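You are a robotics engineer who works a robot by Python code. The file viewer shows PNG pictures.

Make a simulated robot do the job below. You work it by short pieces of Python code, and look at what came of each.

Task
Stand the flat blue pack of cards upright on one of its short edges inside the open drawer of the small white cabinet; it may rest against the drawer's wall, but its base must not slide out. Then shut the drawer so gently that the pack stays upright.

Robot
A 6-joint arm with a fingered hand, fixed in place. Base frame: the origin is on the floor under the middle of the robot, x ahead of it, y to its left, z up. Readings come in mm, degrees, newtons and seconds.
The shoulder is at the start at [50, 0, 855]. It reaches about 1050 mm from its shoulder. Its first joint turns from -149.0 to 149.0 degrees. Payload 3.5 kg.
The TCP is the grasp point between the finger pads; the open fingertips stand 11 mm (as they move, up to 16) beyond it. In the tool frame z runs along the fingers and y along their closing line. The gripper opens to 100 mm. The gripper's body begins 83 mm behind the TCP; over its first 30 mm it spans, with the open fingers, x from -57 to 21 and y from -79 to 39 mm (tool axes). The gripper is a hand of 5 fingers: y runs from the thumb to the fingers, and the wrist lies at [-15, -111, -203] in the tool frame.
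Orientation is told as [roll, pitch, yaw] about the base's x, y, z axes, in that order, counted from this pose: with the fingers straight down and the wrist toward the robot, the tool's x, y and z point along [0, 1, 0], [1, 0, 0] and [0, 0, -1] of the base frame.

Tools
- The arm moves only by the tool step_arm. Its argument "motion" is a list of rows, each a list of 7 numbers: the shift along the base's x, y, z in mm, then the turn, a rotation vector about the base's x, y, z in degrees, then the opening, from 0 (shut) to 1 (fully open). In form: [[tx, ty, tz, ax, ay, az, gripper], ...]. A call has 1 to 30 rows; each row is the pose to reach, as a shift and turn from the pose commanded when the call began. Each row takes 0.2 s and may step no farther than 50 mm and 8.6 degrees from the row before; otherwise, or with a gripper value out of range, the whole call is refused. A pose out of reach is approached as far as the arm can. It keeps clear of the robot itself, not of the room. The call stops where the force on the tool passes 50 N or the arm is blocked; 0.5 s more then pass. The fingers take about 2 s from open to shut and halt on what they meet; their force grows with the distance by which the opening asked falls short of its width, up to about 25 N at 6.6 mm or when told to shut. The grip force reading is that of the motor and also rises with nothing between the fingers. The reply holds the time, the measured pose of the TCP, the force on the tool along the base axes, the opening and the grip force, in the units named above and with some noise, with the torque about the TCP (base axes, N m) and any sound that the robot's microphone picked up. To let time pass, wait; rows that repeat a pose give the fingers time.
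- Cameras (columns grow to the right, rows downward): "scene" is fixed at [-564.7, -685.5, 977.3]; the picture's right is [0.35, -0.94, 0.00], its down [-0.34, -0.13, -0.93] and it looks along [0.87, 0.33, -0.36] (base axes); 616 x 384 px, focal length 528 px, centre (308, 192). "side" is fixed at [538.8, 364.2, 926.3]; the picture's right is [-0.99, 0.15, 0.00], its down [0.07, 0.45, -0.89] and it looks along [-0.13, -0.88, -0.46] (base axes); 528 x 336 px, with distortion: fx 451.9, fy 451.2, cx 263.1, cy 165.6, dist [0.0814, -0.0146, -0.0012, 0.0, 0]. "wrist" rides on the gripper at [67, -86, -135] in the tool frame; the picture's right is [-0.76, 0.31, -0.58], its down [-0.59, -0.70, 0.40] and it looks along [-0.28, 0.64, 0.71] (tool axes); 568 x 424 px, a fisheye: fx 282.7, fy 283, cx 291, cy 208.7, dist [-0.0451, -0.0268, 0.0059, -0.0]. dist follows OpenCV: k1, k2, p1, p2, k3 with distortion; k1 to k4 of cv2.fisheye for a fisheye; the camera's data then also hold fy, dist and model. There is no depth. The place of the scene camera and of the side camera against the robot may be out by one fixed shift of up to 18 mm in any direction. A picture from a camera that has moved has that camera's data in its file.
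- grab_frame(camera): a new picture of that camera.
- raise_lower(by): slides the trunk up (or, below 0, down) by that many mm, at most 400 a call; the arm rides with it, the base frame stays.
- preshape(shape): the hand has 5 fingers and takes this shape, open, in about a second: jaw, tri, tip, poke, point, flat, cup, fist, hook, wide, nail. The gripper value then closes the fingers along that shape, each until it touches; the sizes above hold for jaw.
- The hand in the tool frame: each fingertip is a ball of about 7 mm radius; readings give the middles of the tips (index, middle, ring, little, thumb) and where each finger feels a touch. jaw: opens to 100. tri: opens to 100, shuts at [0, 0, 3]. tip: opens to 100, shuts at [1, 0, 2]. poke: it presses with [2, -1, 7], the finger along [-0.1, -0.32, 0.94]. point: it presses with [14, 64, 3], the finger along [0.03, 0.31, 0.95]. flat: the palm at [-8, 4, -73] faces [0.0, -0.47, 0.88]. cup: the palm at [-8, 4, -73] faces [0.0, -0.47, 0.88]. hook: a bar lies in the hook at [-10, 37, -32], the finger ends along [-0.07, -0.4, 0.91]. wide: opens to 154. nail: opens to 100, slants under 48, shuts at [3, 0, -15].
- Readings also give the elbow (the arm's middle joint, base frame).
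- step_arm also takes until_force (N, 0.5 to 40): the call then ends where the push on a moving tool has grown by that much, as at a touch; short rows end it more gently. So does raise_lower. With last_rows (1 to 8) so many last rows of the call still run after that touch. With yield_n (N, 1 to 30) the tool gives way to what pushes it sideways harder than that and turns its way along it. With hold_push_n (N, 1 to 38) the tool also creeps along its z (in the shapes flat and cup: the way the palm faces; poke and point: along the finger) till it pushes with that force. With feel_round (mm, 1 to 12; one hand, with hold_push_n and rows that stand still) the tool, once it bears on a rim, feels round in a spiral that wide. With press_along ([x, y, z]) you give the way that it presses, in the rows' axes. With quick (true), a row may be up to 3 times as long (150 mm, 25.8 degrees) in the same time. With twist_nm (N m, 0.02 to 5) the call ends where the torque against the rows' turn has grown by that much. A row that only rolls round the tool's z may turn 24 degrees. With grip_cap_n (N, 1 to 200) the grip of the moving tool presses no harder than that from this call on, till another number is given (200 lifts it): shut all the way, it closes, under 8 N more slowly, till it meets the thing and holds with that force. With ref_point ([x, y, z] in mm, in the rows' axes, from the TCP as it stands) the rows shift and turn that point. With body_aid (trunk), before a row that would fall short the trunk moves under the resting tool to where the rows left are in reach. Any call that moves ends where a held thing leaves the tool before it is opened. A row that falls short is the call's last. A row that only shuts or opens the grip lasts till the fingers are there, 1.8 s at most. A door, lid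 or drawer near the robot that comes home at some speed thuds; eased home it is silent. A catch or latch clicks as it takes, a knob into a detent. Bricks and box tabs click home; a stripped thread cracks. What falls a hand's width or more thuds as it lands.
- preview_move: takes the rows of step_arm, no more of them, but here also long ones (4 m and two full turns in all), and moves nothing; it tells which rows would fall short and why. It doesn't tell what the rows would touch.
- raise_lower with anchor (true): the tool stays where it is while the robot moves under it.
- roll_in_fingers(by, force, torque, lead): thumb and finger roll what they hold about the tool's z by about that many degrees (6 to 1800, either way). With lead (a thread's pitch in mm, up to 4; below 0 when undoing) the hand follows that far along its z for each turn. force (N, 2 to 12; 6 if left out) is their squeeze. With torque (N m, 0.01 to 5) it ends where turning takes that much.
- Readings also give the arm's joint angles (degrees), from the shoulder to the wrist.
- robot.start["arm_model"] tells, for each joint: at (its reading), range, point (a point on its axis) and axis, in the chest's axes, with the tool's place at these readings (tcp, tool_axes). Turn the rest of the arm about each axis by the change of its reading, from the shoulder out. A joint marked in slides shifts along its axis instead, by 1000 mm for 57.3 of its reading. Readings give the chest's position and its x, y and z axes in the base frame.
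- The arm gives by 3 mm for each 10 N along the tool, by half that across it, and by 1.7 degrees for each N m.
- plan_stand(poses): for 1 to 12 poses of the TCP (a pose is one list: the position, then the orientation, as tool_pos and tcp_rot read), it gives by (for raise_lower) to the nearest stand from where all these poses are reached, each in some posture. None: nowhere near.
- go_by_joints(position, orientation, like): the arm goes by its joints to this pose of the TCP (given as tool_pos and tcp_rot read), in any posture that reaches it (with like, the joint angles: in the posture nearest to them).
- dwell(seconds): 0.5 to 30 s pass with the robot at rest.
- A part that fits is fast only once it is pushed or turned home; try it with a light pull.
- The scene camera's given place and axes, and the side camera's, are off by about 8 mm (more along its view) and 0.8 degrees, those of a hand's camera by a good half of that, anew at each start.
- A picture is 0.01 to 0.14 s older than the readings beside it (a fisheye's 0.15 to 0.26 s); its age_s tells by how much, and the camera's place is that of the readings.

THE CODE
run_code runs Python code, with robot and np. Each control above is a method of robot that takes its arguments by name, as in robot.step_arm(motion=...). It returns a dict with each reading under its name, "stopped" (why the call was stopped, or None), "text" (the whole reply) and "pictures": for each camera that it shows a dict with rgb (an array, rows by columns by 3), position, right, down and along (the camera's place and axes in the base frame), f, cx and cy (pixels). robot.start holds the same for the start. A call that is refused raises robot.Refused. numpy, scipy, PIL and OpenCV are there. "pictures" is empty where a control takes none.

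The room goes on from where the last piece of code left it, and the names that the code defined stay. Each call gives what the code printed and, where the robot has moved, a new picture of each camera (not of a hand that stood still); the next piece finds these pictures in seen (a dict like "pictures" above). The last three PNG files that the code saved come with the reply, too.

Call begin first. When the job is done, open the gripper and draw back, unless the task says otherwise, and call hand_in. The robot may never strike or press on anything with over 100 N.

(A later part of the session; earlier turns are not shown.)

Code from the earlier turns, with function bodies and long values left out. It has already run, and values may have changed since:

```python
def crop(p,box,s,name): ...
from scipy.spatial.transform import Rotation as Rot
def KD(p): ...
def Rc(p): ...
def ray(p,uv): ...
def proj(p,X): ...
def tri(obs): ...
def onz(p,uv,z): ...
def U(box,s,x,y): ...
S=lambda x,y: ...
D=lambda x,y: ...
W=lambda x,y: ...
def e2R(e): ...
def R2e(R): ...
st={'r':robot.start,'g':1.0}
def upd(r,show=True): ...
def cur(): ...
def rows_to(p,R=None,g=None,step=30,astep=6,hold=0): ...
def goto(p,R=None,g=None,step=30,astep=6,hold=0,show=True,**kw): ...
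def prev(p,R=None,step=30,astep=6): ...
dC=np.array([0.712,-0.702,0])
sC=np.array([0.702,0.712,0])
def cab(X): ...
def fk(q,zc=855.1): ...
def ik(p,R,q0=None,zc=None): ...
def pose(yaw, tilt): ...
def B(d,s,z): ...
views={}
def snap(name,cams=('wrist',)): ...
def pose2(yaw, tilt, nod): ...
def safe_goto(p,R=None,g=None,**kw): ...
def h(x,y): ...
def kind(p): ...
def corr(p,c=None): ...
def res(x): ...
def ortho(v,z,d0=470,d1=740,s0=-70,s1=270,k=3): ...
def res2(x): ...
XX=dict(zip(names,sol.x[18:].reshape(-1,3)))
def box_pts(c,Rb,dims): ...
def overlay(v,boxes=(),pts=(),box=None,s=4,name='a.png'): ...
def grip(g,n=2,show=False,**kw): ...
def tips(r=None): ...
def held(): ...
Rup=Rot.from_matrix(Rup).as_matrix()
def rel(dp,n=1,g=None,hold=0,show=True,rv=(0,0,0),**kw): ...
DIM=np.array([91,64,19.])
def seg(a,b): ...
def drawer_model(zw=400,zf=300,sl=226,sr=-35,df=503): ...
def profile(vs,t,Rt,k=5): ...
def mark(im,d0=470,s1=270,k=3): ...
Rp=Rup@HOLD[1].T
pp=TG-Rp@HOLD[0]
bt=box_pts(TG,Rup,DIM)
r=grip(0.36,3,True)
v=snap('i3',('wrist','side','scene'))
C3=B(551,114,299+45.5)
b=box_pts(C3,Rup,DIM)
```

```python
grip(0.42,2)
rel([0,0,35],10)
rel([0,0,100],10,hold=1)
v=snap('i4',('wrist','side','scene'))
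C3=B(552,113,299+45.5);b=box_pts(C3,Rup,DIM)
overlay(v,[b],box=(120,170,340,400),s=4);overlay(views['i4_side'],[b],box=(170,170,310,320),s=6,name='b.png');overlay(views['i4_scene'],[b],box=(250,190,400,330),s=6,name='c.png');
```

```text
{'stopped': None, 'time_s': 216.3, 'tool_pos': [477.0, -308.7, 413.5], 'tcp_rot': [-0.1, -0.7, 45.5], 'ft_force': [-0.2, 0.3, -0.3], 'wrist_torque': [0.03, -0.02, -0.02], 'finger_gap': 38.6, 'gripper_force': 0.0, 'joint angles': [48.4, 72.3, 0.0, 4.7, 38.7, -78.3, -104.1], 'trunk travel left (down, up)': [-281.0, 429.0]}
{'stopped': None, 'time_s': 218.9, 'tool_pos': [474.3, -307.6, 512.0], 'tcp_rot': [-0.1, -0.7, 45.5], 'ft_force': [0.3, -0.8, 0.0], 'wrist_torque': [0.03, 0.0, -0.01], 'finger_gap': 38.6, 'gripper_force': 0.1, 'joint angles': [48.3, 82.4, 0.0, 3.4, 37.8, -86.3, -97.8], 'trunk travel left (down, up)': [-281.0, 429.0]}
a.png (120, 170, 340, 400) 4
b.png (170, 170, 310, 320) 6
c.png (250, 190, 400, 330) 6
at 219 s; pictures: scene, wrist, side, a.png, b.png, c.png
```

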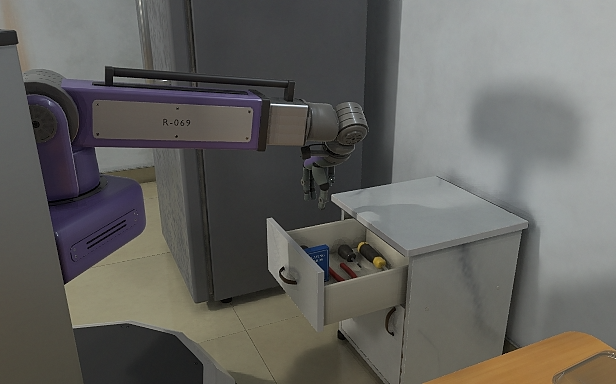

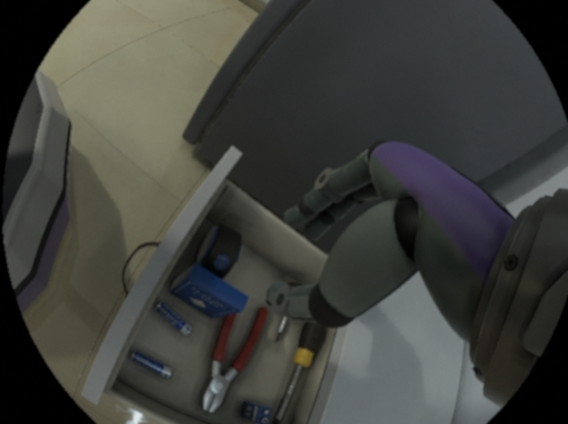

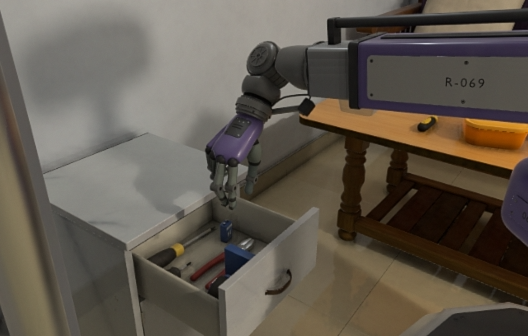

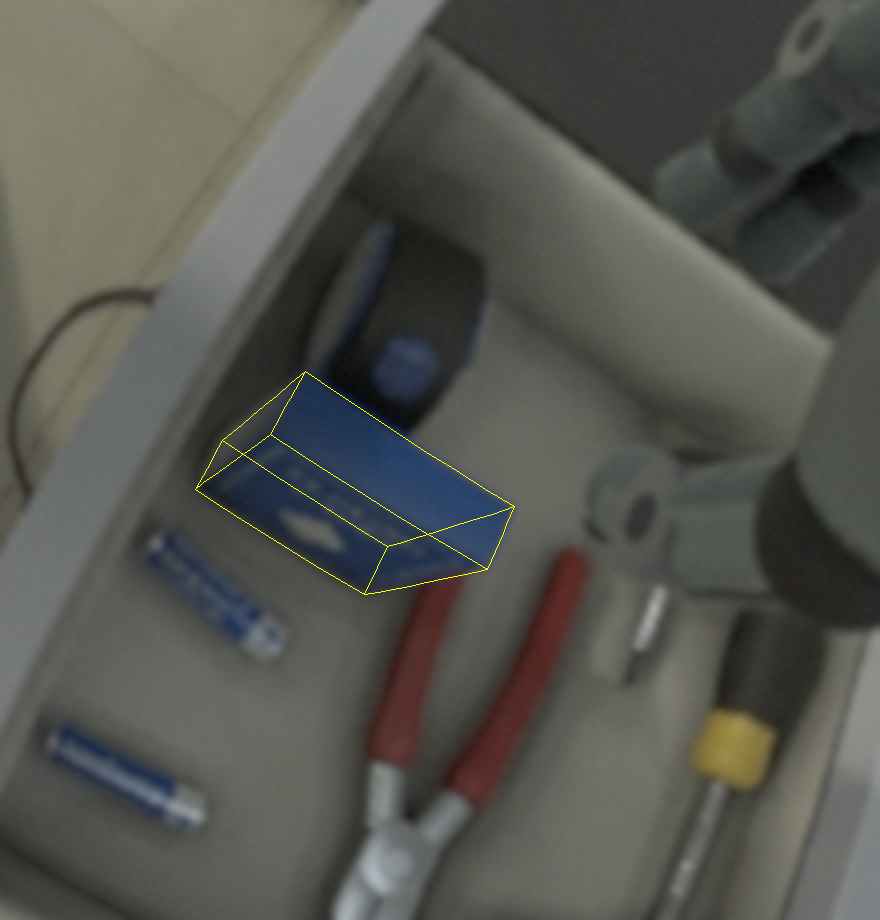

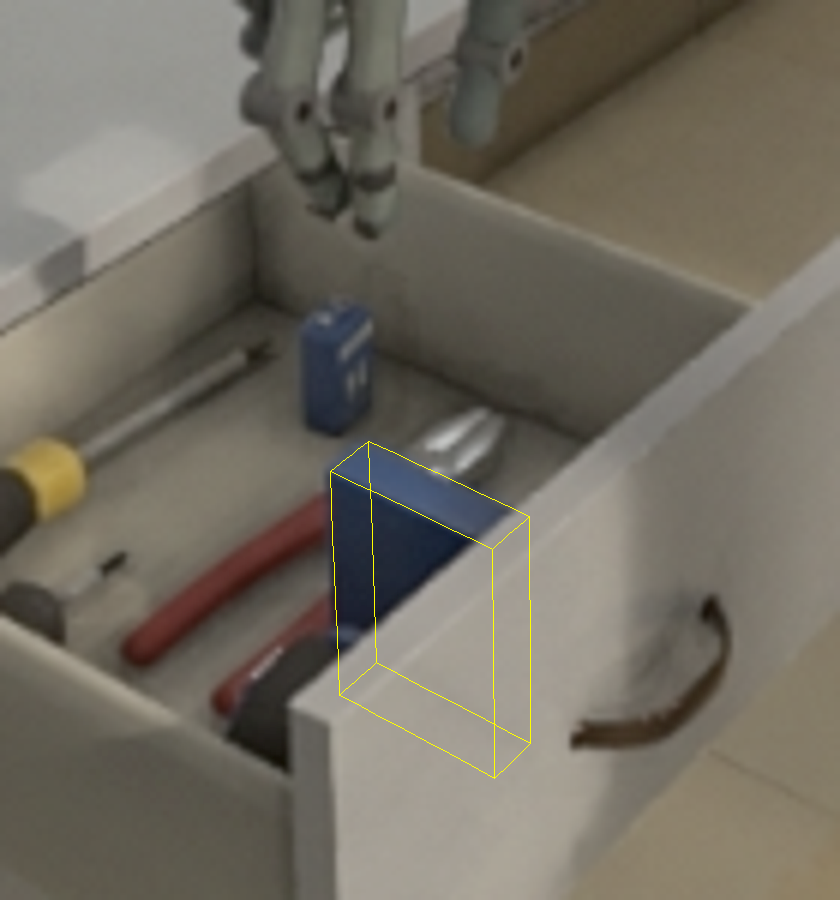

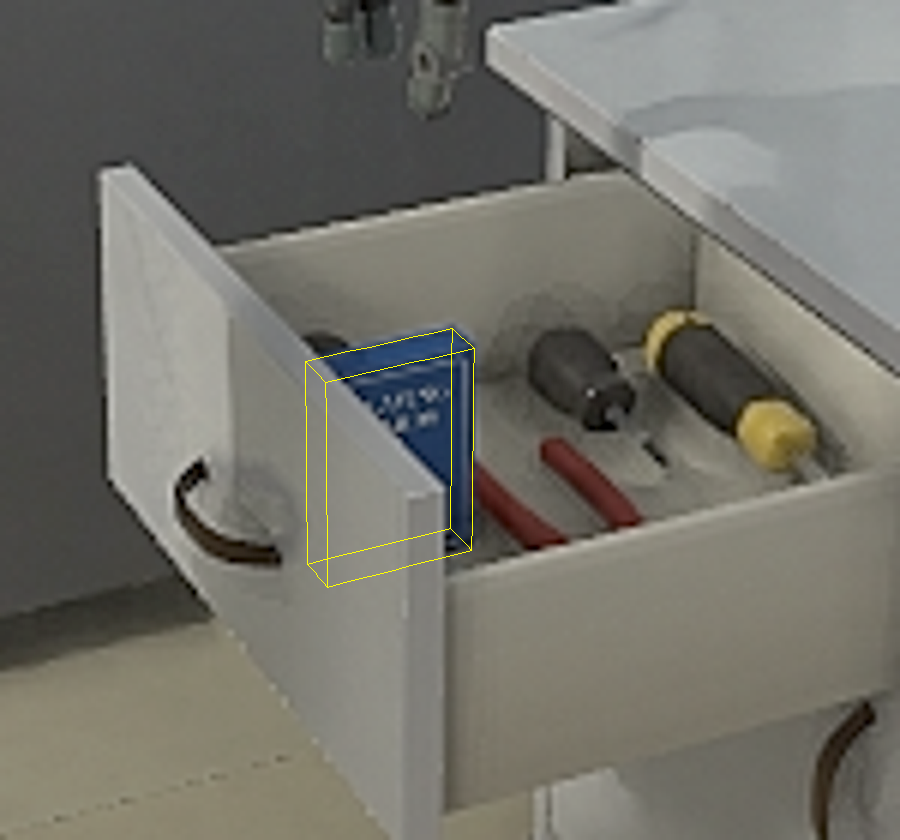

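```python
safe_goto(B(600,113,580),None,step=15)
upd(robot.raise_lower(by=100))
safe_goto(B(640,113,620),pose(-45,0),step=15,astep=5)
r=upd(robot.preshape(shape='poke'));print(r['fingertips'],st['g'])
ft_=np.array([-0.1,-0.32,0.94]);ft_/=np.linalg.norm(ft_)
def pokeR(a,b=0):
    f=dC*np.cos(np.radians(a))-np.array([0,0,1])*np.sin(np.radians(a))
    R=Rot.align_vectors([f,-sC],[ft_,[0,1,0]],weights=[1e4,1])[0].as_matrix()
    return Rot.from_euler('z',b,degrees=True).as_matrix()@R
for a in(30,40):
    R=pokeR(a);print(a,R2e(R))
    for f in r['fingertips']: print('  tip',cab(R@(np.array(f)-r['fingertips'][0])))
    for q in[B(450,97,520),B(450,97,400),B(690,97,400)]: print(ik(q,R,q0=[20,60,0,3,-50,-80,130])[0])
```

```text
{'stopped': None, 'time_s': 221.1, 'tool_pos': [508.4, -341.0, 580.4], 'tcp_rot': [-0.2, -0.9, 45.5], 'ft_force': [-0.1, 0.1, -0.2], 'wrist_torque': [0.02, -0.02, 0.01], 'finger_gap': 38.6, 'gripper_force': 0.1, 'joint angles': [48.1, 89.7, 0.0, 5.8, 37.8, -91.9, -93.1], 'trunk travel left (down, up)': [-281.0, 429.0]}
{'stopped': None, 'time_s': 222.9, 'tool_pos': [506.2, -341.1, 679.9], 'tcp_rot': [-0.2, -0.9, 45.5], 'ft_force': [0.8, -1.2, -0.3], 'wrist_torque': [-0.01, 0.01, 0.02], 'finger_gap': 38.6, 'gripper_force': 0.1, 'joint angles': [48.1, 89.4, 0.0, 5.8, 37.8, -91.7, -93.3], 'trunk travel left (down, up)': [-381.0, 329.0]}
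{'stopped': None, 'time_s': 227.1, 'tool_pos': [535.9, -369.1, 619.8], 'tcp_rot': [0.1, 0.3, -44.9], 'ft_force': [0.4, 0.1, 0.6], 'wrist_torque': [0.02, 0.03, 0.01], 'finger_gap': 38.6, 'gripper_force': 0.1, 'joint angles': [37.2, 82.8, 0.0, 1.3, -6.2, -46.5, 10.6], 'trunk travel left (down, up)': [-381.0, 329.0]}
{'stopped': None, 'time_s': 228.7, 'tool_pos': [535.6, -369.2, 619.8], 'tcp_rot': [0.0, 0.4, -44.8], 'ft_force': [-0.6, -0.3, 1.0], 'wrist_torque': [-0.02, 0.0, -0.03], 'finger_gap': 0.2, 'gripper_force': 0.1, 'joint angles': [37.2, 82.8, 0.0, 1.3, -6.2, -46.5, 10.5], 'trunk travel left (down, up)': [-381.0, 329.0]}
[[1.8, 6.0, 1.0], [-10.4, -8.8, -24.2], [-24.4, -15.5, -37.5], [-36.9, -12.9, -40.3], [12.1, 1.4, -34.8]] 0.42
30 [  67.4   -9.2 -150.9]
  tip [0. 0. 0.]
  tip [-22.8  21.6  -3.9]
  tip [-38.2  31.7 -12.7]
  tip [-46.5  29.8 -22.6]
  tip [-25.6  16.1  22.2]
[  3.2  47.4   0.   -0.2 -75.3 -88.3 202. ]
[  3.2  38.4   0.    4.8 -75.7 -86.  210.7]
[ 19.9  51.4   0.   13.1 -85.4 -76.5 195.9]
40 [  57.6  -11.9 -149.1]
  tip [0. 0. 0.]
  tip [-23.1  21.6   0.1]
  tip [-39.8  31.7  -5.9]
  tip [-49.7  29.8 -14.2]
  tip [-21.3  16.1  26.3]
[  4.3  50.3   0.   -0.9 -70.6 -86.5 190.4]
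[  4.3  40.7   0.    4.  -71.4 -83.3 199.6]
[ 20.3  53.5   0.   12.6 -79.4 -75.1 184. ]
at 229 s; pictures: scene, wrist, side
```

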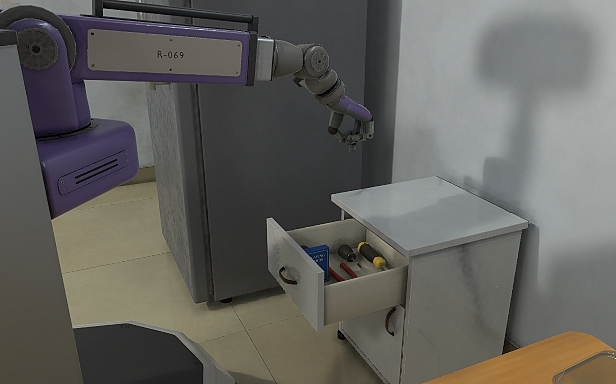

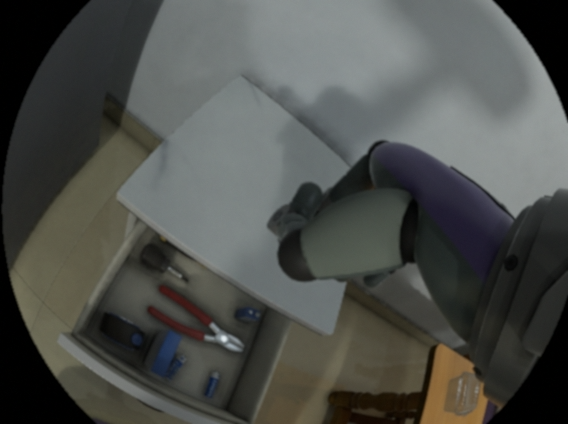

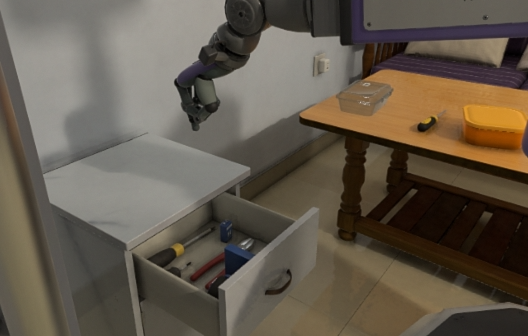

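```python
HP=np.array([[6,30,-22,10],[12,30,-68,12],[-10,28,-22,10],[-10,-9,-24,8],[-28,22,-26,10],[-46,12,-30,9],[-50,20,-65,10],[12,1,-35,8],[14,-22,-35,11],[8,-42,-52,12],[23,-79,-83,0],[23,39,-83,0],[67,-86,-135,25]],float)
tip0=np.array([1.8,6,1.])
out=[]
for yaw in range(-150,-85,10):
  for tilt in(-20,-30,-40,-50,-60):
    for nod in(-20,-10,0,10):
        R=pose2(yaw,tilt,nod);f=R@ft_
        P_=np.array([cab(R@(h_[:3]-tip0)) for h_ in HP])
        cl=min(7-(p_[0]+r_) for p_,r_ in zip(P_,HP[:,3]) if p_[2]-r_<60)
        if cl<14: continue
        qs=[ik(q,R,q0=[20,60,0,3,-50,-70,130],zc=zc_)[0] for q,zc_ in[(B(455,97,400),885),(B(690,97,400),885)]]
        ok=all(41<q[1] and 0.5<q[3] and abs(q[6])<163 and abs(q[5])<110 for q in qs)
        if ok: out.append((f@dC,cl,yaw,tilt,nod,cab(f),qs))
for o in sorted(out,key=lambda o:-o[0])[:12]: print(round(o[0],2),round(o[1]),*o[2:5],np.round(o[5]*100),*o[6])
```

```text
at 229 s; pictures: none, as the robot has not moved
```

```python
for yaw in (-150,-135,-120,-105):
  for tilt in(-30,-45,-60):
    for nod in(-10,0,10):
        R=pose2(yaw,tilt,nod);f=R@ft_
        P_=np.array([cab(R@(h_[:3]-tip0)) for h_ in HP])
        cl=[(round(7-(p_[0]+r_)),i) for i,(p_,r_) in enumerate(zip(P_,HP[:,3])) if p_[2]-r_<60]
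        qs=[ik(q,R,q0=[20,60,0,3,-50,-70,130],zc=zc_)[0] for q,zc_ in[(B(455,97,400),850),(B(690,97,400),850)]]
        print(yaw,tilt,nod,min(cl),np.round(cab(f)*100),*[np.round(q,0) for q in qs])
```

```text
-150 -30 -10 (-8, 8) [ 43.   4. -90.] [ 12.  55.   0.   2. -48. -85. 169.] [ 24.  65.   0.  13. -53. -84. 155.]
-150 -30 0 (-4, 8) [ 46.  21. -87.] [ 14.  54.   0.   0. -47. -74. 168.] [ 25.  65.   0.  11. -49. -74. 153.]
-150 -30 10 (0, 8) [ 46.  37. -81.] [ 17.  53.   0.  -2. -46. -62. 166.] [ 28.  65.   0.   9. -44. -63. 149.]
-150 -45 -10 (0, 8) [ 64.  -2. -77.] [  8.  50.   0.   2. -57. -84. 187.] [ 22.  61.   0.  12. -62. -81. 171.]
-150 -45 0 (5, 8) [ 66.  15. -74.] [ 10.  49.   0.   0. -59. -73. 187.] [ 23.  61.   0.  10. -61. -69. 171.]
-150 -45 10 (10, 8) [ 65.  32. -69.] [ 12.  47.   0.  -2. -62. -61. 189.] [ 26.  61.   0.   8. -60. -57. 169.]
-150 -60 -10 (7, 8) [ 81.  -7. -58.] [  5.  46.   0.   3. -65. -87. 203.] [ 20.  58.   0.  12. -72. -80. 188.]
-150 -60 0 (13, 8) [ 82.  11. -56.] [  6.  44.   0.   1. -70. -77. 206.] [ 21.  57.   0.  10. -75. -69. 189.]
-150 -60 10 (18, 0) [ 81.  27. -52.] [  8.  41.   0.  -1. -77. -66. 209.] [ 24.  56.   0.   8. -78. -57. 191.]
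-135 -30 -10 (0, 8) [ 41.  15. -90.] [ 11.  51.   0.   0. -56. -74. 165.] [ 24.  63.   0.  10. -58. -71. 149.]
-135 -30 0 (3, 8) [ 39.  32. -87.] [ 15.  51.   0.  -2. -55. -62. 162.] [ 27.  64.   0.   9. -52. -61. 144.]
-135 -30 10 (3, 0) [ 35.  48. -81.] [ 20.  51.   0.  -3. -52. -49. 157.] [ 30.  64.   0.   8. -45. -52. 137.]
-135 -45 -10 (9, 8) [ 63.  15. -77.] [  8.  46.   0.   0. -66. -73. 185.] [ 23.  59.   0.  10. -69. -67. 168.]
-135 -45 0 (10, 0) [ 60.  32. -74.] [ 11.  45.   0.  -2. -70. -60. 185.] [ 25.  59.   0.   8. -67. -55. 165.]
-135 -45 10 (7, 0) [ 55.  48. -69.] [ 16.  43.   0.  -3. -75. -47. 187.] [ 29.  59.   0.   6. -64. -43. 161.]
-135 -60 -10 (16, 8) [ 80.  15. -58.] [  6.  42.   0.   1. -76. -75. 204.] [ 22.  55.   0.  10. -82. -66. 188.]
-135 -60 0 (15, 0) [ 77.  32. -56.] [  8.  39.   0.  -1. -84. -64. 208.] [ 24.  54.   0.   8. -85. -54. 189.]
-135 -60 10 (11, 0) [ 71.  47. -52.] [ 13.  36.   0.  -2. -95. -53. 214.] [ 28.  53.   0.   7. -90. -41. 191.]
-120 -30 -10 (2, 0) [ 35.  25. -90.] [ 13.  48.   0.  -2. -65. -61. 162.] [ 26.  61.   0.   8. -63. -58. 142.]
-120 -30 0 (-1, 0) [ 29.  41. -87.] [ 18.  48.   0.  -3. -63. -49. 157.] [ 29.  62.   0.   7. -55. -48. 134.]
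-120 -30 10 (-5, 0) [ 22.  55. -81.] [ 25.  48.   0.  -4. -58. -36. 148.] [ 33.  63.   0.   6. -42. -40. 121.]
-120 -45 -10 (8, 0) [ 57.  30. -77.] [ 11.  42.   0.  -2. -79. -60. 185.] [ 26.  57.   0.   8. -77. -52. 165.]
-120 -45 0 (4, 0) [ 50.  46. -74.] [ 16.  41.   0.  -3. -85. -46. 187.] [ 29.  57.   0.   6. -74. -39. 160.]
-120 -45 10 (0, 0) [ 41.  60. -69.] [ 24.  40.   0.  -5. -94. -31. 190.] [ 34.  58.   0.   5. -66. -27. 151.]
-120 -60 -10 (12, 0) [ 74.  35. -58.] [  9.  36.   0.  -1. -92. -63. 208.] [ 25.  53.   0.   8. -94. -51. 190.]
-120 -60 0 (8, 0) [ 66.  50. -56.] [  15.   34.    0.   -2. -104.  -52.  214.] [  29.   52.    0.    6. -100.  -38.  193.]
-120 -60 10 (3, 0) [ 56.  64. -52.] [  23.   33.    0.   -3. -123.  -41.  225.] [  34.   52.    0.    5. -110.  -25.  199.]
-105 -30 -10 (-4, 0) [ 28.  33. -90.] [ 17.  44.   0.  -3. -78. -47. 161.] [ 29.  59.   0.   7. -68. -42. 136.]
-105 -30 0 (-8, 0) [ 18.  47. -87.] [ 24.  45.   0.  -5. -74. -34. 153.] [ 33.  61.   0.   6. -53. -34. 121.]
-105 -30 10 (-12, 0) [  7.  59. -81.] [ 31.  47.   0.  -5. -60. -21. 133.] [ 37.  63.   0.   6. -31. -29.  98.]
-105 -45 -10 (1, 0) [ 47.  44. -77.] [ 17.  38.   0.  -3. -98. -46. 190.] [ 30.  55.   0.   6. -88. -35. 164.]
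-105 -45 0 (-3, 0) [ 36.  57. -74.] [  25.   38.    0.   -5. -110.  -32.  195.] [ 35.  56.   0.   5. -81. -22. 155.]
-105 -45 10 (-8, 0) [ 24.  69. -69.] [  34.   38.    0.   -5. -130.  -17.  208.] [ 39.  57.   0.   5. -53. -11. 125.]
-105 -60 -10 (6, 0) [ 62.  53. -58.] [  17.   32.    0.   -2. -116.  -52.  217.] [  31.   51.    0.    6. -113.  -36.  198.]
-105 -60 0 (1, 0) [ 51.  66. -56.] [  26.   31.    0.   -3. -136.  -41.  228.] [  36.   51.    0.    5. -126.  -23.  208.]
-105 -60 10 (-5, 0) [ 38.  76. -52.] [  37.   31.    0.   -4. -166.  -33.  247.] [  41.   52.    0.    5. -161.  -12.  239.]
at 229 s; pictures: none, as the robot has not moved
```

```python
Rk=pokeR(28)
def tcp_for(tip,R=None): R=Rk if R is None else R; return np.array(tip)-R@tip0
for d in(445,480,560,690):
    print(d,ik(tcp_for(B(d,97,398)),Rk,q0=[3,45,0,2,105,87,28],zc=810)[0])
print([ (cab(Rk@(h_[:3]-tip0)),h_[3]) for h_ in HP])
upd(robot.raise_lower(by=110))
zc=st['r']['chest position'][2]
ph=tcp_for(B(445,97,398+zc-810));qh,c=ik(ph,Rk,q0=[3,45,0,2,105,87,28]);print(ph,qh,c)
q0=np.array(st['r']['joint angles'])
for t in np.linspace(0,1,9): 
    p_,R_=fk(q0+(qh-q0)*t,zc);print(cab(p_),cab(p_+R_@[67,-86,-135]))
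r=upd(robot.go_by_joints(position=[float(v) for v in ph],orientation=[float(v) for v in R2e(Rk)],like=[float(v) for v in qh]));print(r['text'])
```

```text
445 [  1.8  43.    0.    1.8 104.6  88.7  28.1]
480 [  5.4  45.1   0.    2.9 102.1  86.7  25.5]
560 [12.  49.7  0.   5.6 98.1 82.8 20.2]
690 [19.3 56.   0.  10.8 94.9 77.7 13.1]
[(array([-25.5, -15.3,  15.5]), np.float64(10.0)), (array([-63.7,  -0.4,  37.1]), np.float64(12.0)), (array([-31. , -13.9,   0.4]), np.float64(10.0)), (array([-22.2,  21.8,  -4.5]), np.float64(8.0)), (array([-39.6,  -7.6, -15.7]), np.float64(10.0)), (array([-47.1,   2.6, -32.5]), np.float64(9.0)), (array([-81.7,   6. , -22.8]), np.float64(10.0)), (array([-26.4,  16.6,  21.2]), np.float64(8.0)), (array([-19.2,  38.4,  19.6]), np.float64(11.0)), (array([-30.8,  62.6,  17. ]), np.float64(12.0)), (array([-41.9, 108. ,  36.1]), np.float64(0.0)), (array([-75.3,  -3.8,  53.9]), np.float64(0.0)), (array([-69.1, 132.7,  93.9]), np.float64(25.0))]
{'stopped': None, 'time_s': 230.5, 'tool_pos': [536.0, -368.7, 728.7], 'tcp_rot': [0.0, 0.4, -44.8], 'ft_force': [0.3, -0.2, -0.5], 'wrist_torque': [0.01, 0.0, -0.02], 'finger_gap': 0.2, 'gripper_force': 0.1, 'joint angles': [37.2, 83.2, 0.0, 1.3, -6.1, -47.0, 10.3], 'trunk travel left (down, up)': [-491.0, 219.0]}
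[ 389.2 -239.2  579.2] [  1.8  43.    0.    1.8 104.6  88.7  28.1] 4.638064798613997e-20
[640.2 114.4 730.5] [555.4 181.6 866.2]
[658.5 207.1 720.1] [551.3 234.  853.8]
[666.2 271.8 722. ] [543.1 270.9 844.3]
[667.2 301.9 723.4] [532.  290.8 831.6]
[660.  298.3 713.3] [517.  295.1 811.5]
[639.2 267.3 687.1] [495.6 287.1 782.5]
[597.7 217.8 648.6] [465.1 271.  746.9]
[532.2 159.8 608.2] [424.5 250.7 709.4]
[445.  102.9 579.2] [375.8 229.7 675.3]
{'stopped': None, 'time_s': 234.4, 'tool_pos': [389.6, -239.5, 579.4], 'tcp_rot': [69.5, -8.8, -151.2], 'ft_force': [0.2, -0.3, 0.7], 'wrist_torque': [0.0, 0.01, 0.02], 'finger_gap': 0.2, 'gripper_force': 0.0, 'joint angles': [1.9, 43.0, 0.0, 1.8, 104.4, 88.8, 28.1], 'trunk travel left (down, up)': [-491.0, 219.0]}
time_s: 234.4
tool_pos: [389.6, -239.5, 579.4]
tcp_rot: [69.5, -8.8, -151.2]
ft_force: [0.2, -0.3, 0.7]
wrist_torque: [0.0, 0.01, 0.02]
finger_gap: 0.2
gripper_force: 0.0
shape: poke
fingertips: [[2.9, 2.0, 0.0], [-8.9, -11.5, -30.0], [-24.0, -17.6, -40.2], [-34.2, -15.2, -47.5], [6.0, -2.8, -38.9]]
joint angles: [1.9, 43.0, 0.0, 1.8, 104.4, 88.8, 28.1]
elbow: [331.7, -6.7, 692.8]
trunk travel left (down, up): [-491.0, 219.0]
chest position: [0.5, 1.1, 993.1]
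chest axes: [[1.0, 0.0, -0.0002], [0.0, 1.0, -0.0005], [0.0002, 0.0005, 1.0]]
at 234 s; pictures: scene, wrist, side
```

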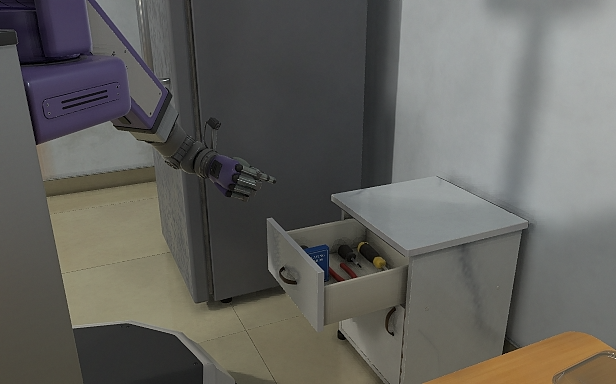

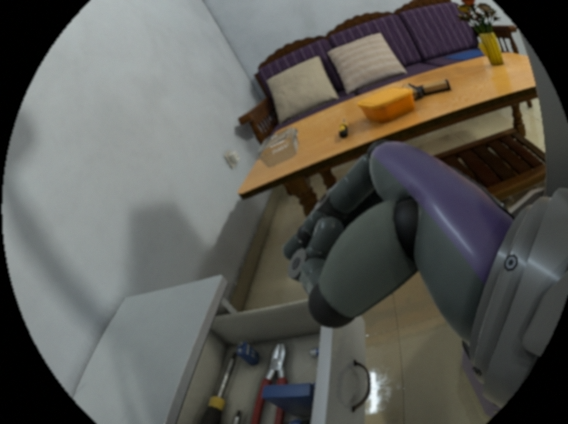

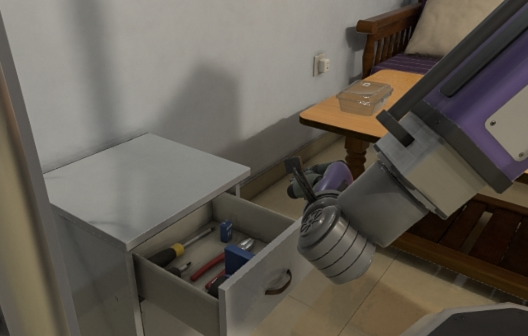

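```python
tip0=np.array([2.4,2.,0.3])
def tipc(): p,R=cur(); return cab(p+R@np.array(st['r']['fingertips'][0]))
upd(robot.raise_lower(by=-100));print(tipc())
r=upd(robot.raise_lower(by=float(400-tipc()[2]),until_force=5));print(tipc(),r['fingertips'])
v=snap('j0',('wrist','side','scene'))
b=box_pts(C3,Rup,DIM)
overlay(v,[b],tips()[[0]],box=(150,180,450,424),s=3);overlay(views['j0_scene'],[b],tips()[[0]],box=(160,170,400,340),s=4,name='c.png');
```

```text
{'stopped': None, 'time_s': 236.4, 'tool_pos': [389.9, -239.0, 479.9], 'tcp_rot': [69.5, -8.8, -151.2], 'ft_force': [0.8, 0.1, 0.2], 'wrist_torque': [-0.04, 0.0, -0.03], 'finger_gap': 0.2, 'gripper_force': 0.0, 'joint angles': [1.8, 42.9, 0.0, 1.9, 104.4, 88.7, 28.3], 'trunk travel left (down, up)': [-391.0, 319.0]}
[445.9 101.8 482.9]
{'stopped': None, 'time_s': 242.0, 'tool_pos': [388.4, -239.3, 396.5], 'tcp_rot': [69.5, -8.8, -151.2], 'ft_force': [-0.7, 0.3, -0.3], 'wrist_torque': [-0.01, 0.01, -0.01], 'finger_gap': 0.2, 'gripper_force': 0.0, 'joint angles': [1.8, 42.8, 0.0, 2.0, 104.4, 88.7, 28.4], 'trunk travel left (down, up)': [-308.0, 402.0]}
[445.1 100.5 399.5] [[2.9, 2.0, 0.0], [-8.9, -11.5, -30.0], [-24.0, -17.6, -40.2], [-34.2, -15.2, -47.5], [6.0, -2.8, -38.9]]
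a.png (150, 180, 450, 424) 3
c.png (160, 170, 400, 340) 4
at 243 s; pictures: scene, wrist, side, a.png, c.png
```

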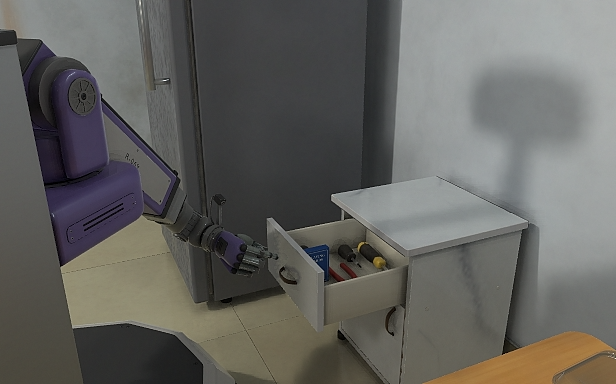

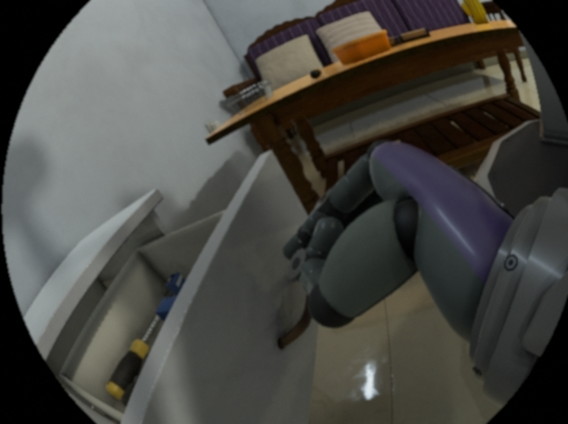

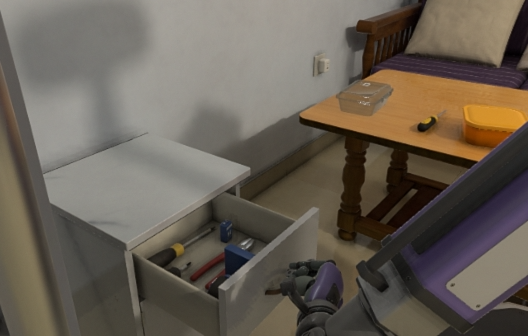

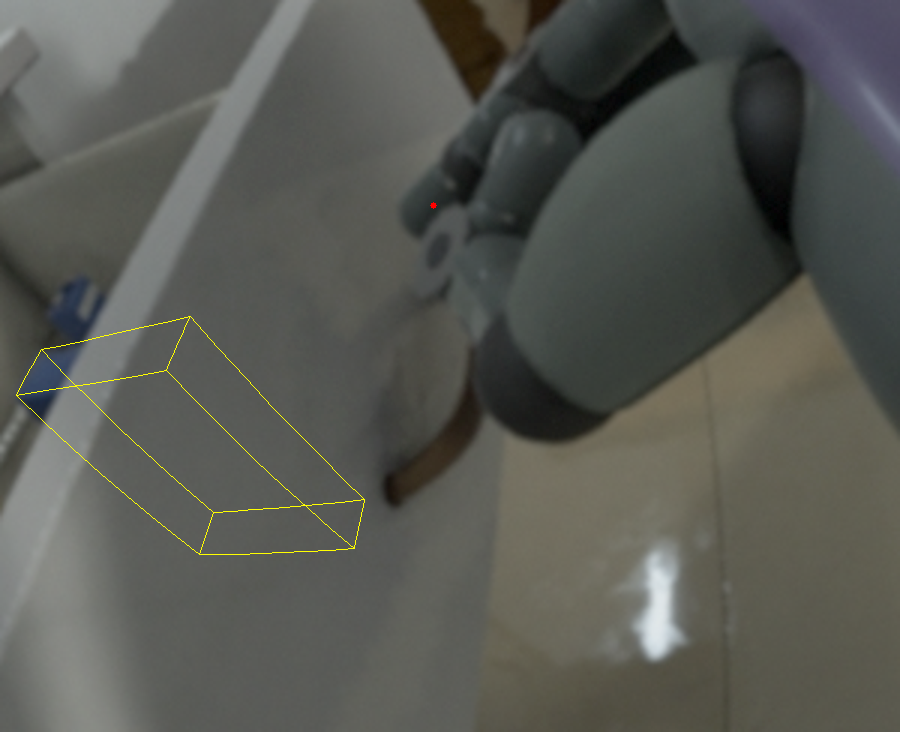

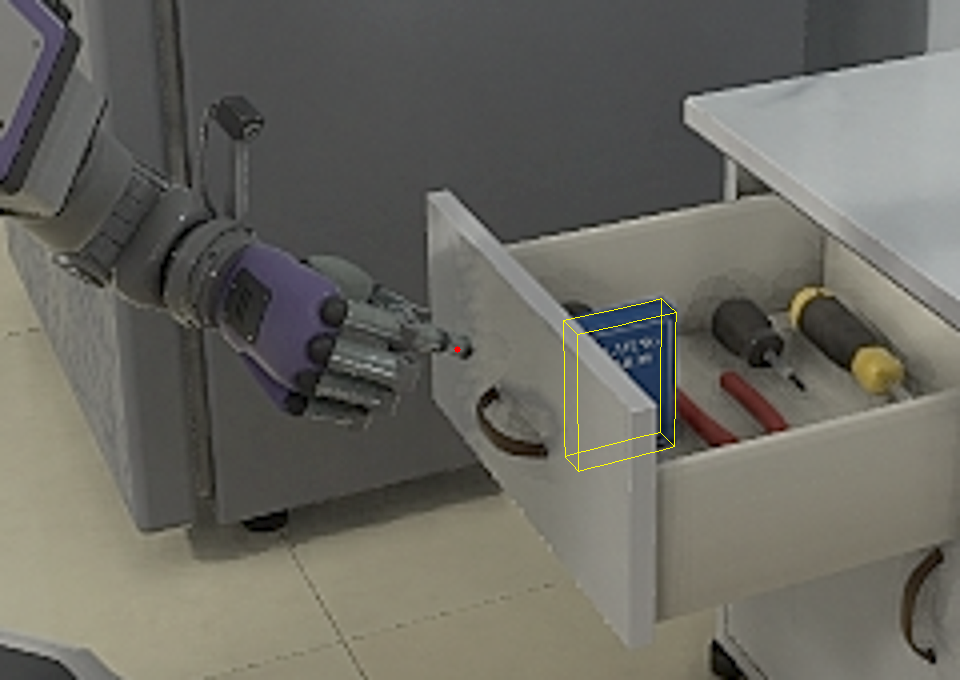

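```python
def push(dist,n=30,uf=12,ease=True):
    t=np.arange(1,n+1)/n
    u=(t-np.sin(2*np.pi*t)/(2*np.pi)*0.6) if ease else t
    rows=[[float(x) for x in dC/np.linalg.norm(dC)*dist*k]+[0,0,0,st['g']] for k in u]
    r=upd(robot.step_arm(motion=rows,until_force=uf),False)
    print('tip',tipc(),'F',cab(r['ft_force']),r['stopped'],r['time_s'],r.get('touch'),[l for l in r['text'].split('\n') if 'sound' in l.lower() or 'heard' in l.lower()])
    return r
push(22,10,4)
r=push(25,25,12)
print(r['text'])
```

```text
tip [467.3 100.3 399.5] F [ 0.3 -0.1 -0.2] None 249.8 None []
tip [493.5 109.6 400.4] F [-3.2  0.6  1.3] None 255.1 [[7.6, -4.9, 4.8], None, None, None, None] []
time_s: 255.1
tool_pos: [422.3, -273.8, 396.5]
tcp_rot: [69.5, -8.8, -151.2]
ft_force: [-1.9, 2.7, 1.3]
wrist_torque: [-0.03, -0.05, -0.01]
finger_gap: 0.2
gripper_force: 0.0
shape: poke
fingertips: [[4.1, -7.2, -3.4], [-8.9, -11.5, -30.0], [-24.0, -17.6, -40.2], [-34.2, -15.2, -47.5], [6.0, -2.8, -38.9]]
touch: [[7.6, -4.9, 4.8], -, -, -, -]
joint angles: [6.6, 45.5, 0.0, 3.4, 101.1, 86.0, 25.0]
elbow: [361.9, -37.5, 505.0]
joints allow a turn about the tool's z of: [50.0, -40.0]
trunk travel left (down, up): [-308.0, 402.0]
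chest position: [0.6, 0.0, 814.4]
chest axes: [[1.0, 0.0, -0.0002], [0.0, 1.0, -0.0005], [0.0002, 0.0005, 1.0]]
at 255 s; pictures: scene, wrist, side
```

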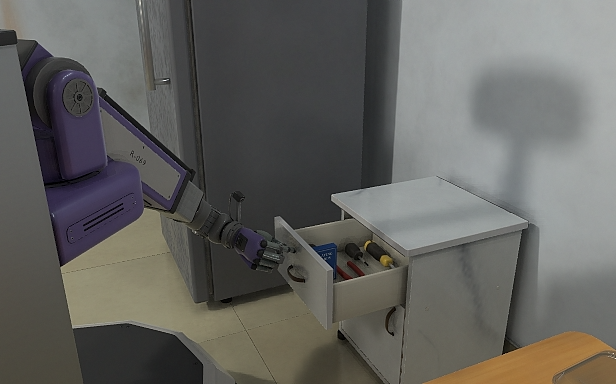

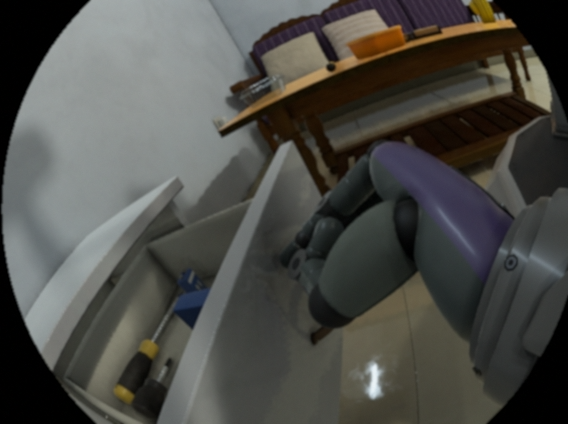

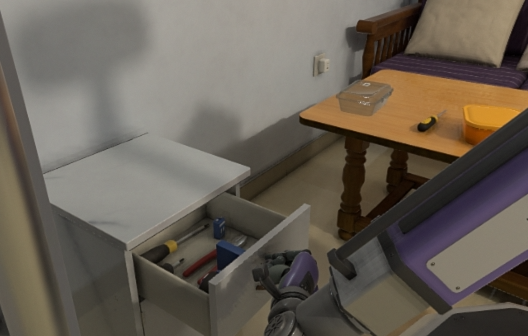

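```python
r=push(45,30,10);print(r['fingertips'][0])
r=push(45,30,10);print(r['fingertips'][0])
v=snap('j1',('wrist','side','scene'))
sh=tipc()[0]+7-481.5;print(sh)
b=box_pts(C3+sh*dC,Rup,DIM)
overlay(v,[b],tips()[[0]],box=(100,150,400,424),s=3);overlay(views['j1_side'],[b],box=(110,150,320,330),s=4,name='b.png');overlay(views['j1_scene'],[b],tips()[[0]],box=(240,170,440,340),s=5,name='c.png');
```

```text
tip [536.8 109.2 401.7] F [-2.3  0.7 -0.1] None 261.7 [[7.2, -3.6, 4.9], None, None, None, None] []
[4.0, -5.6, -3.7]
tip [582.6 111.8 400.8] F [-2.8 -0.3  0.1] None 268.0 [[6.8, -5.1, 4.1], None, None, None, None] []
[4.0, -8.1, -3.9]
108.06135186333881
a.png (100, 150, 400, 424) 3
b.png (110, 150, 320, 330) 4
c.png (240, 170, 440, 340) 5
at 269 s; pictures: scene, wrist, side, a.png, b.png, c.png
```

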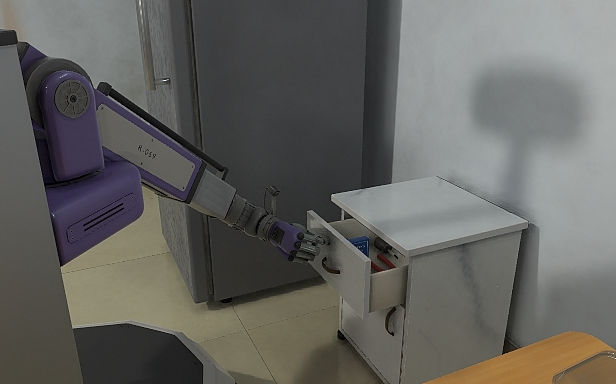

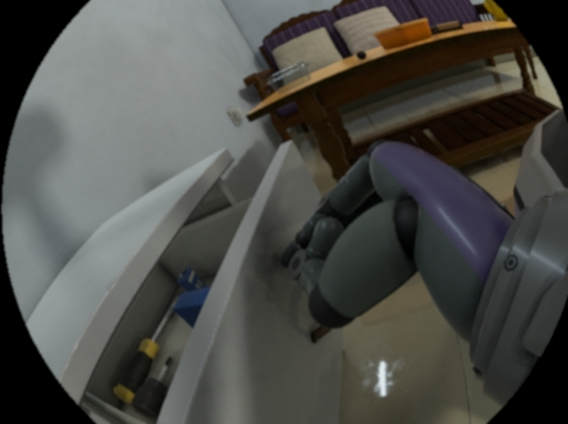

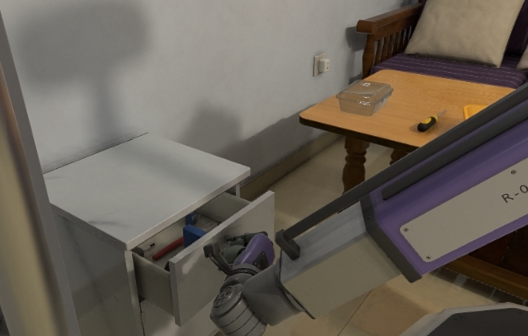

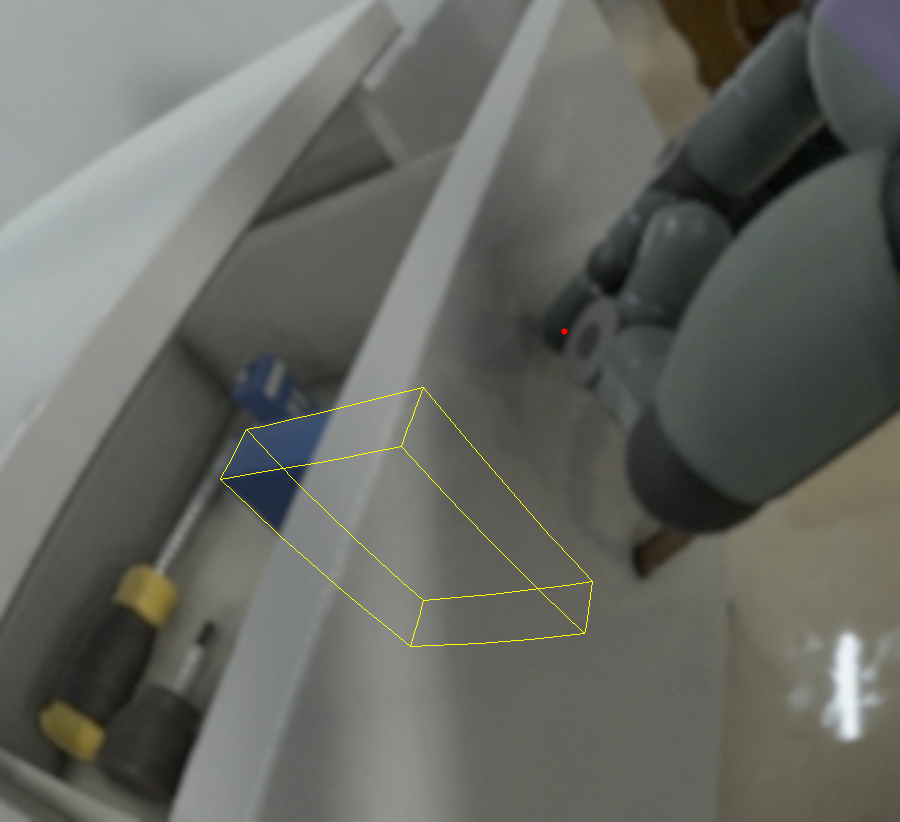

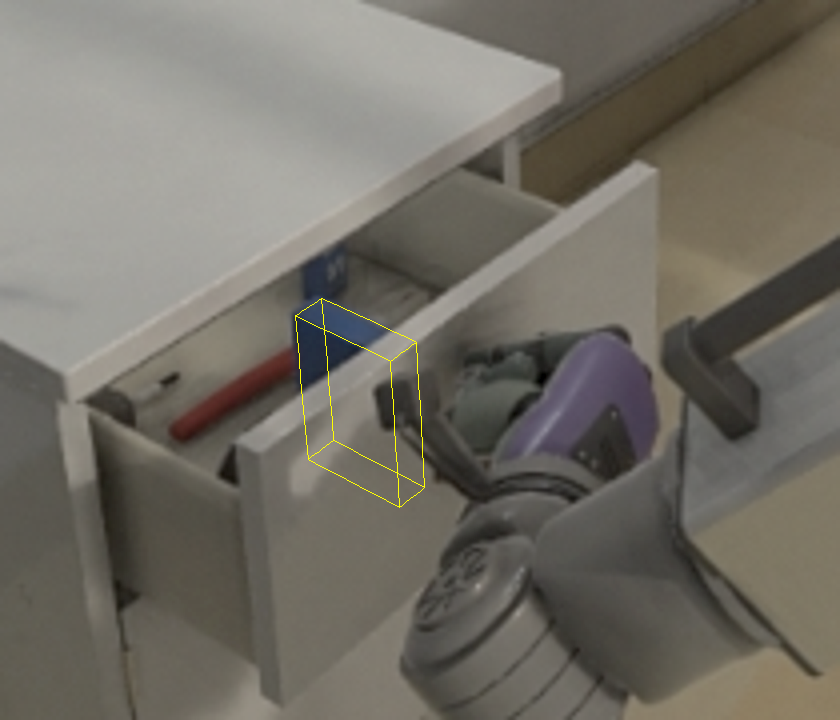

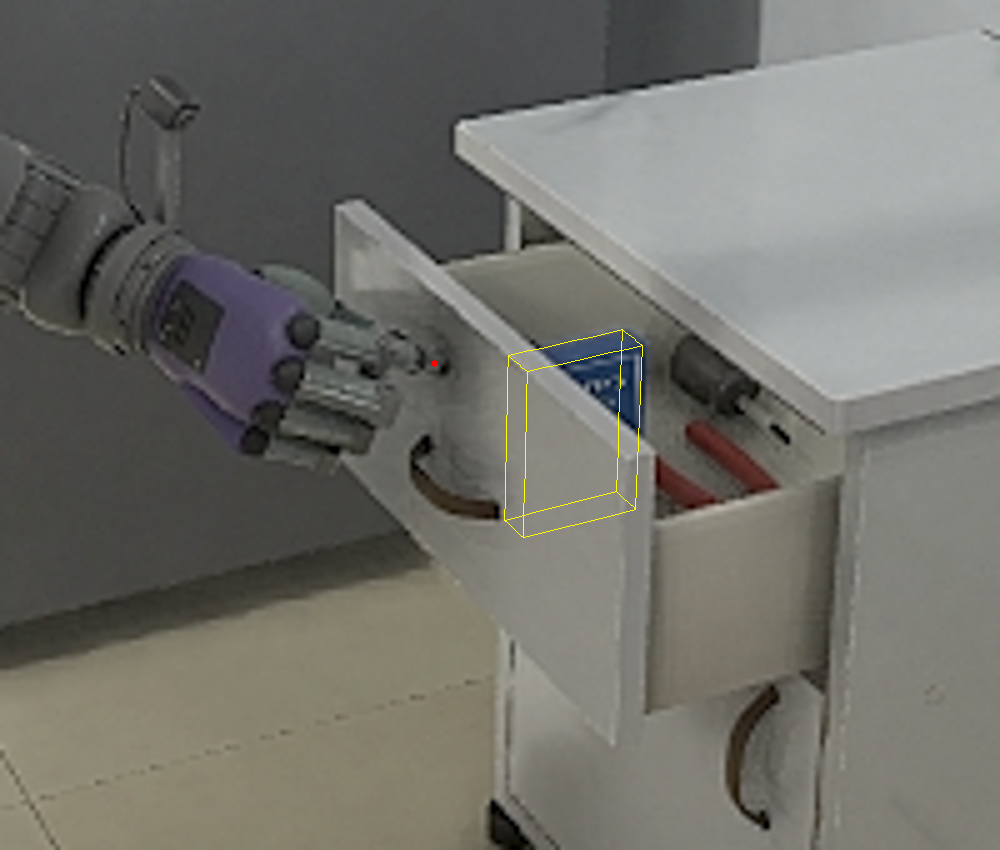

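```python
r=push(40,30,8)
v=snap('j2',('wrist','side','scene'))
sh=tipc()[0]+7-481.5;print(sh)
b=box_pts(C3+sh*dC,Rup,DIM)
overlay(v,[b],[XX['stub']+sh*dC],box=(100,150,400,424),s=3)
r=push(22,20,8)
v=snap('j3',('wrist','side','scene'))
sh=tipc()[0]+7-481.5;print(sh)
b=box_pts(C3+sh*dC,Rup,DIM)
overlay(v,[b],box=(100,150,400,424),s=3,name='b.png');overlay(views['j3_scene'],[b],tips()[[0]],box=(270,170,440,340),s=5,name='c.png');
```

```text
tip [622.4 112.6 401.1] F [-1.7  1.3  0.5] None 275.0 [[7.3, -5.0, 3.7], None, None, None, None] []
147.8729518633388
a.png (100, 150, 400, 424) 3
tip [643.6 110.5 402.1] F [-1.8  0.9 -0.2] None 280.1 [[6.5, -5.4, 5.3], None, None, None, None] []
169.1033540976763
b.png (100, 150, 400, 424) 3
c.png (270, 170, 440, 340) 5
at 281 s; pictures: scene, wrist, side, a.png, b.png, c.png
```

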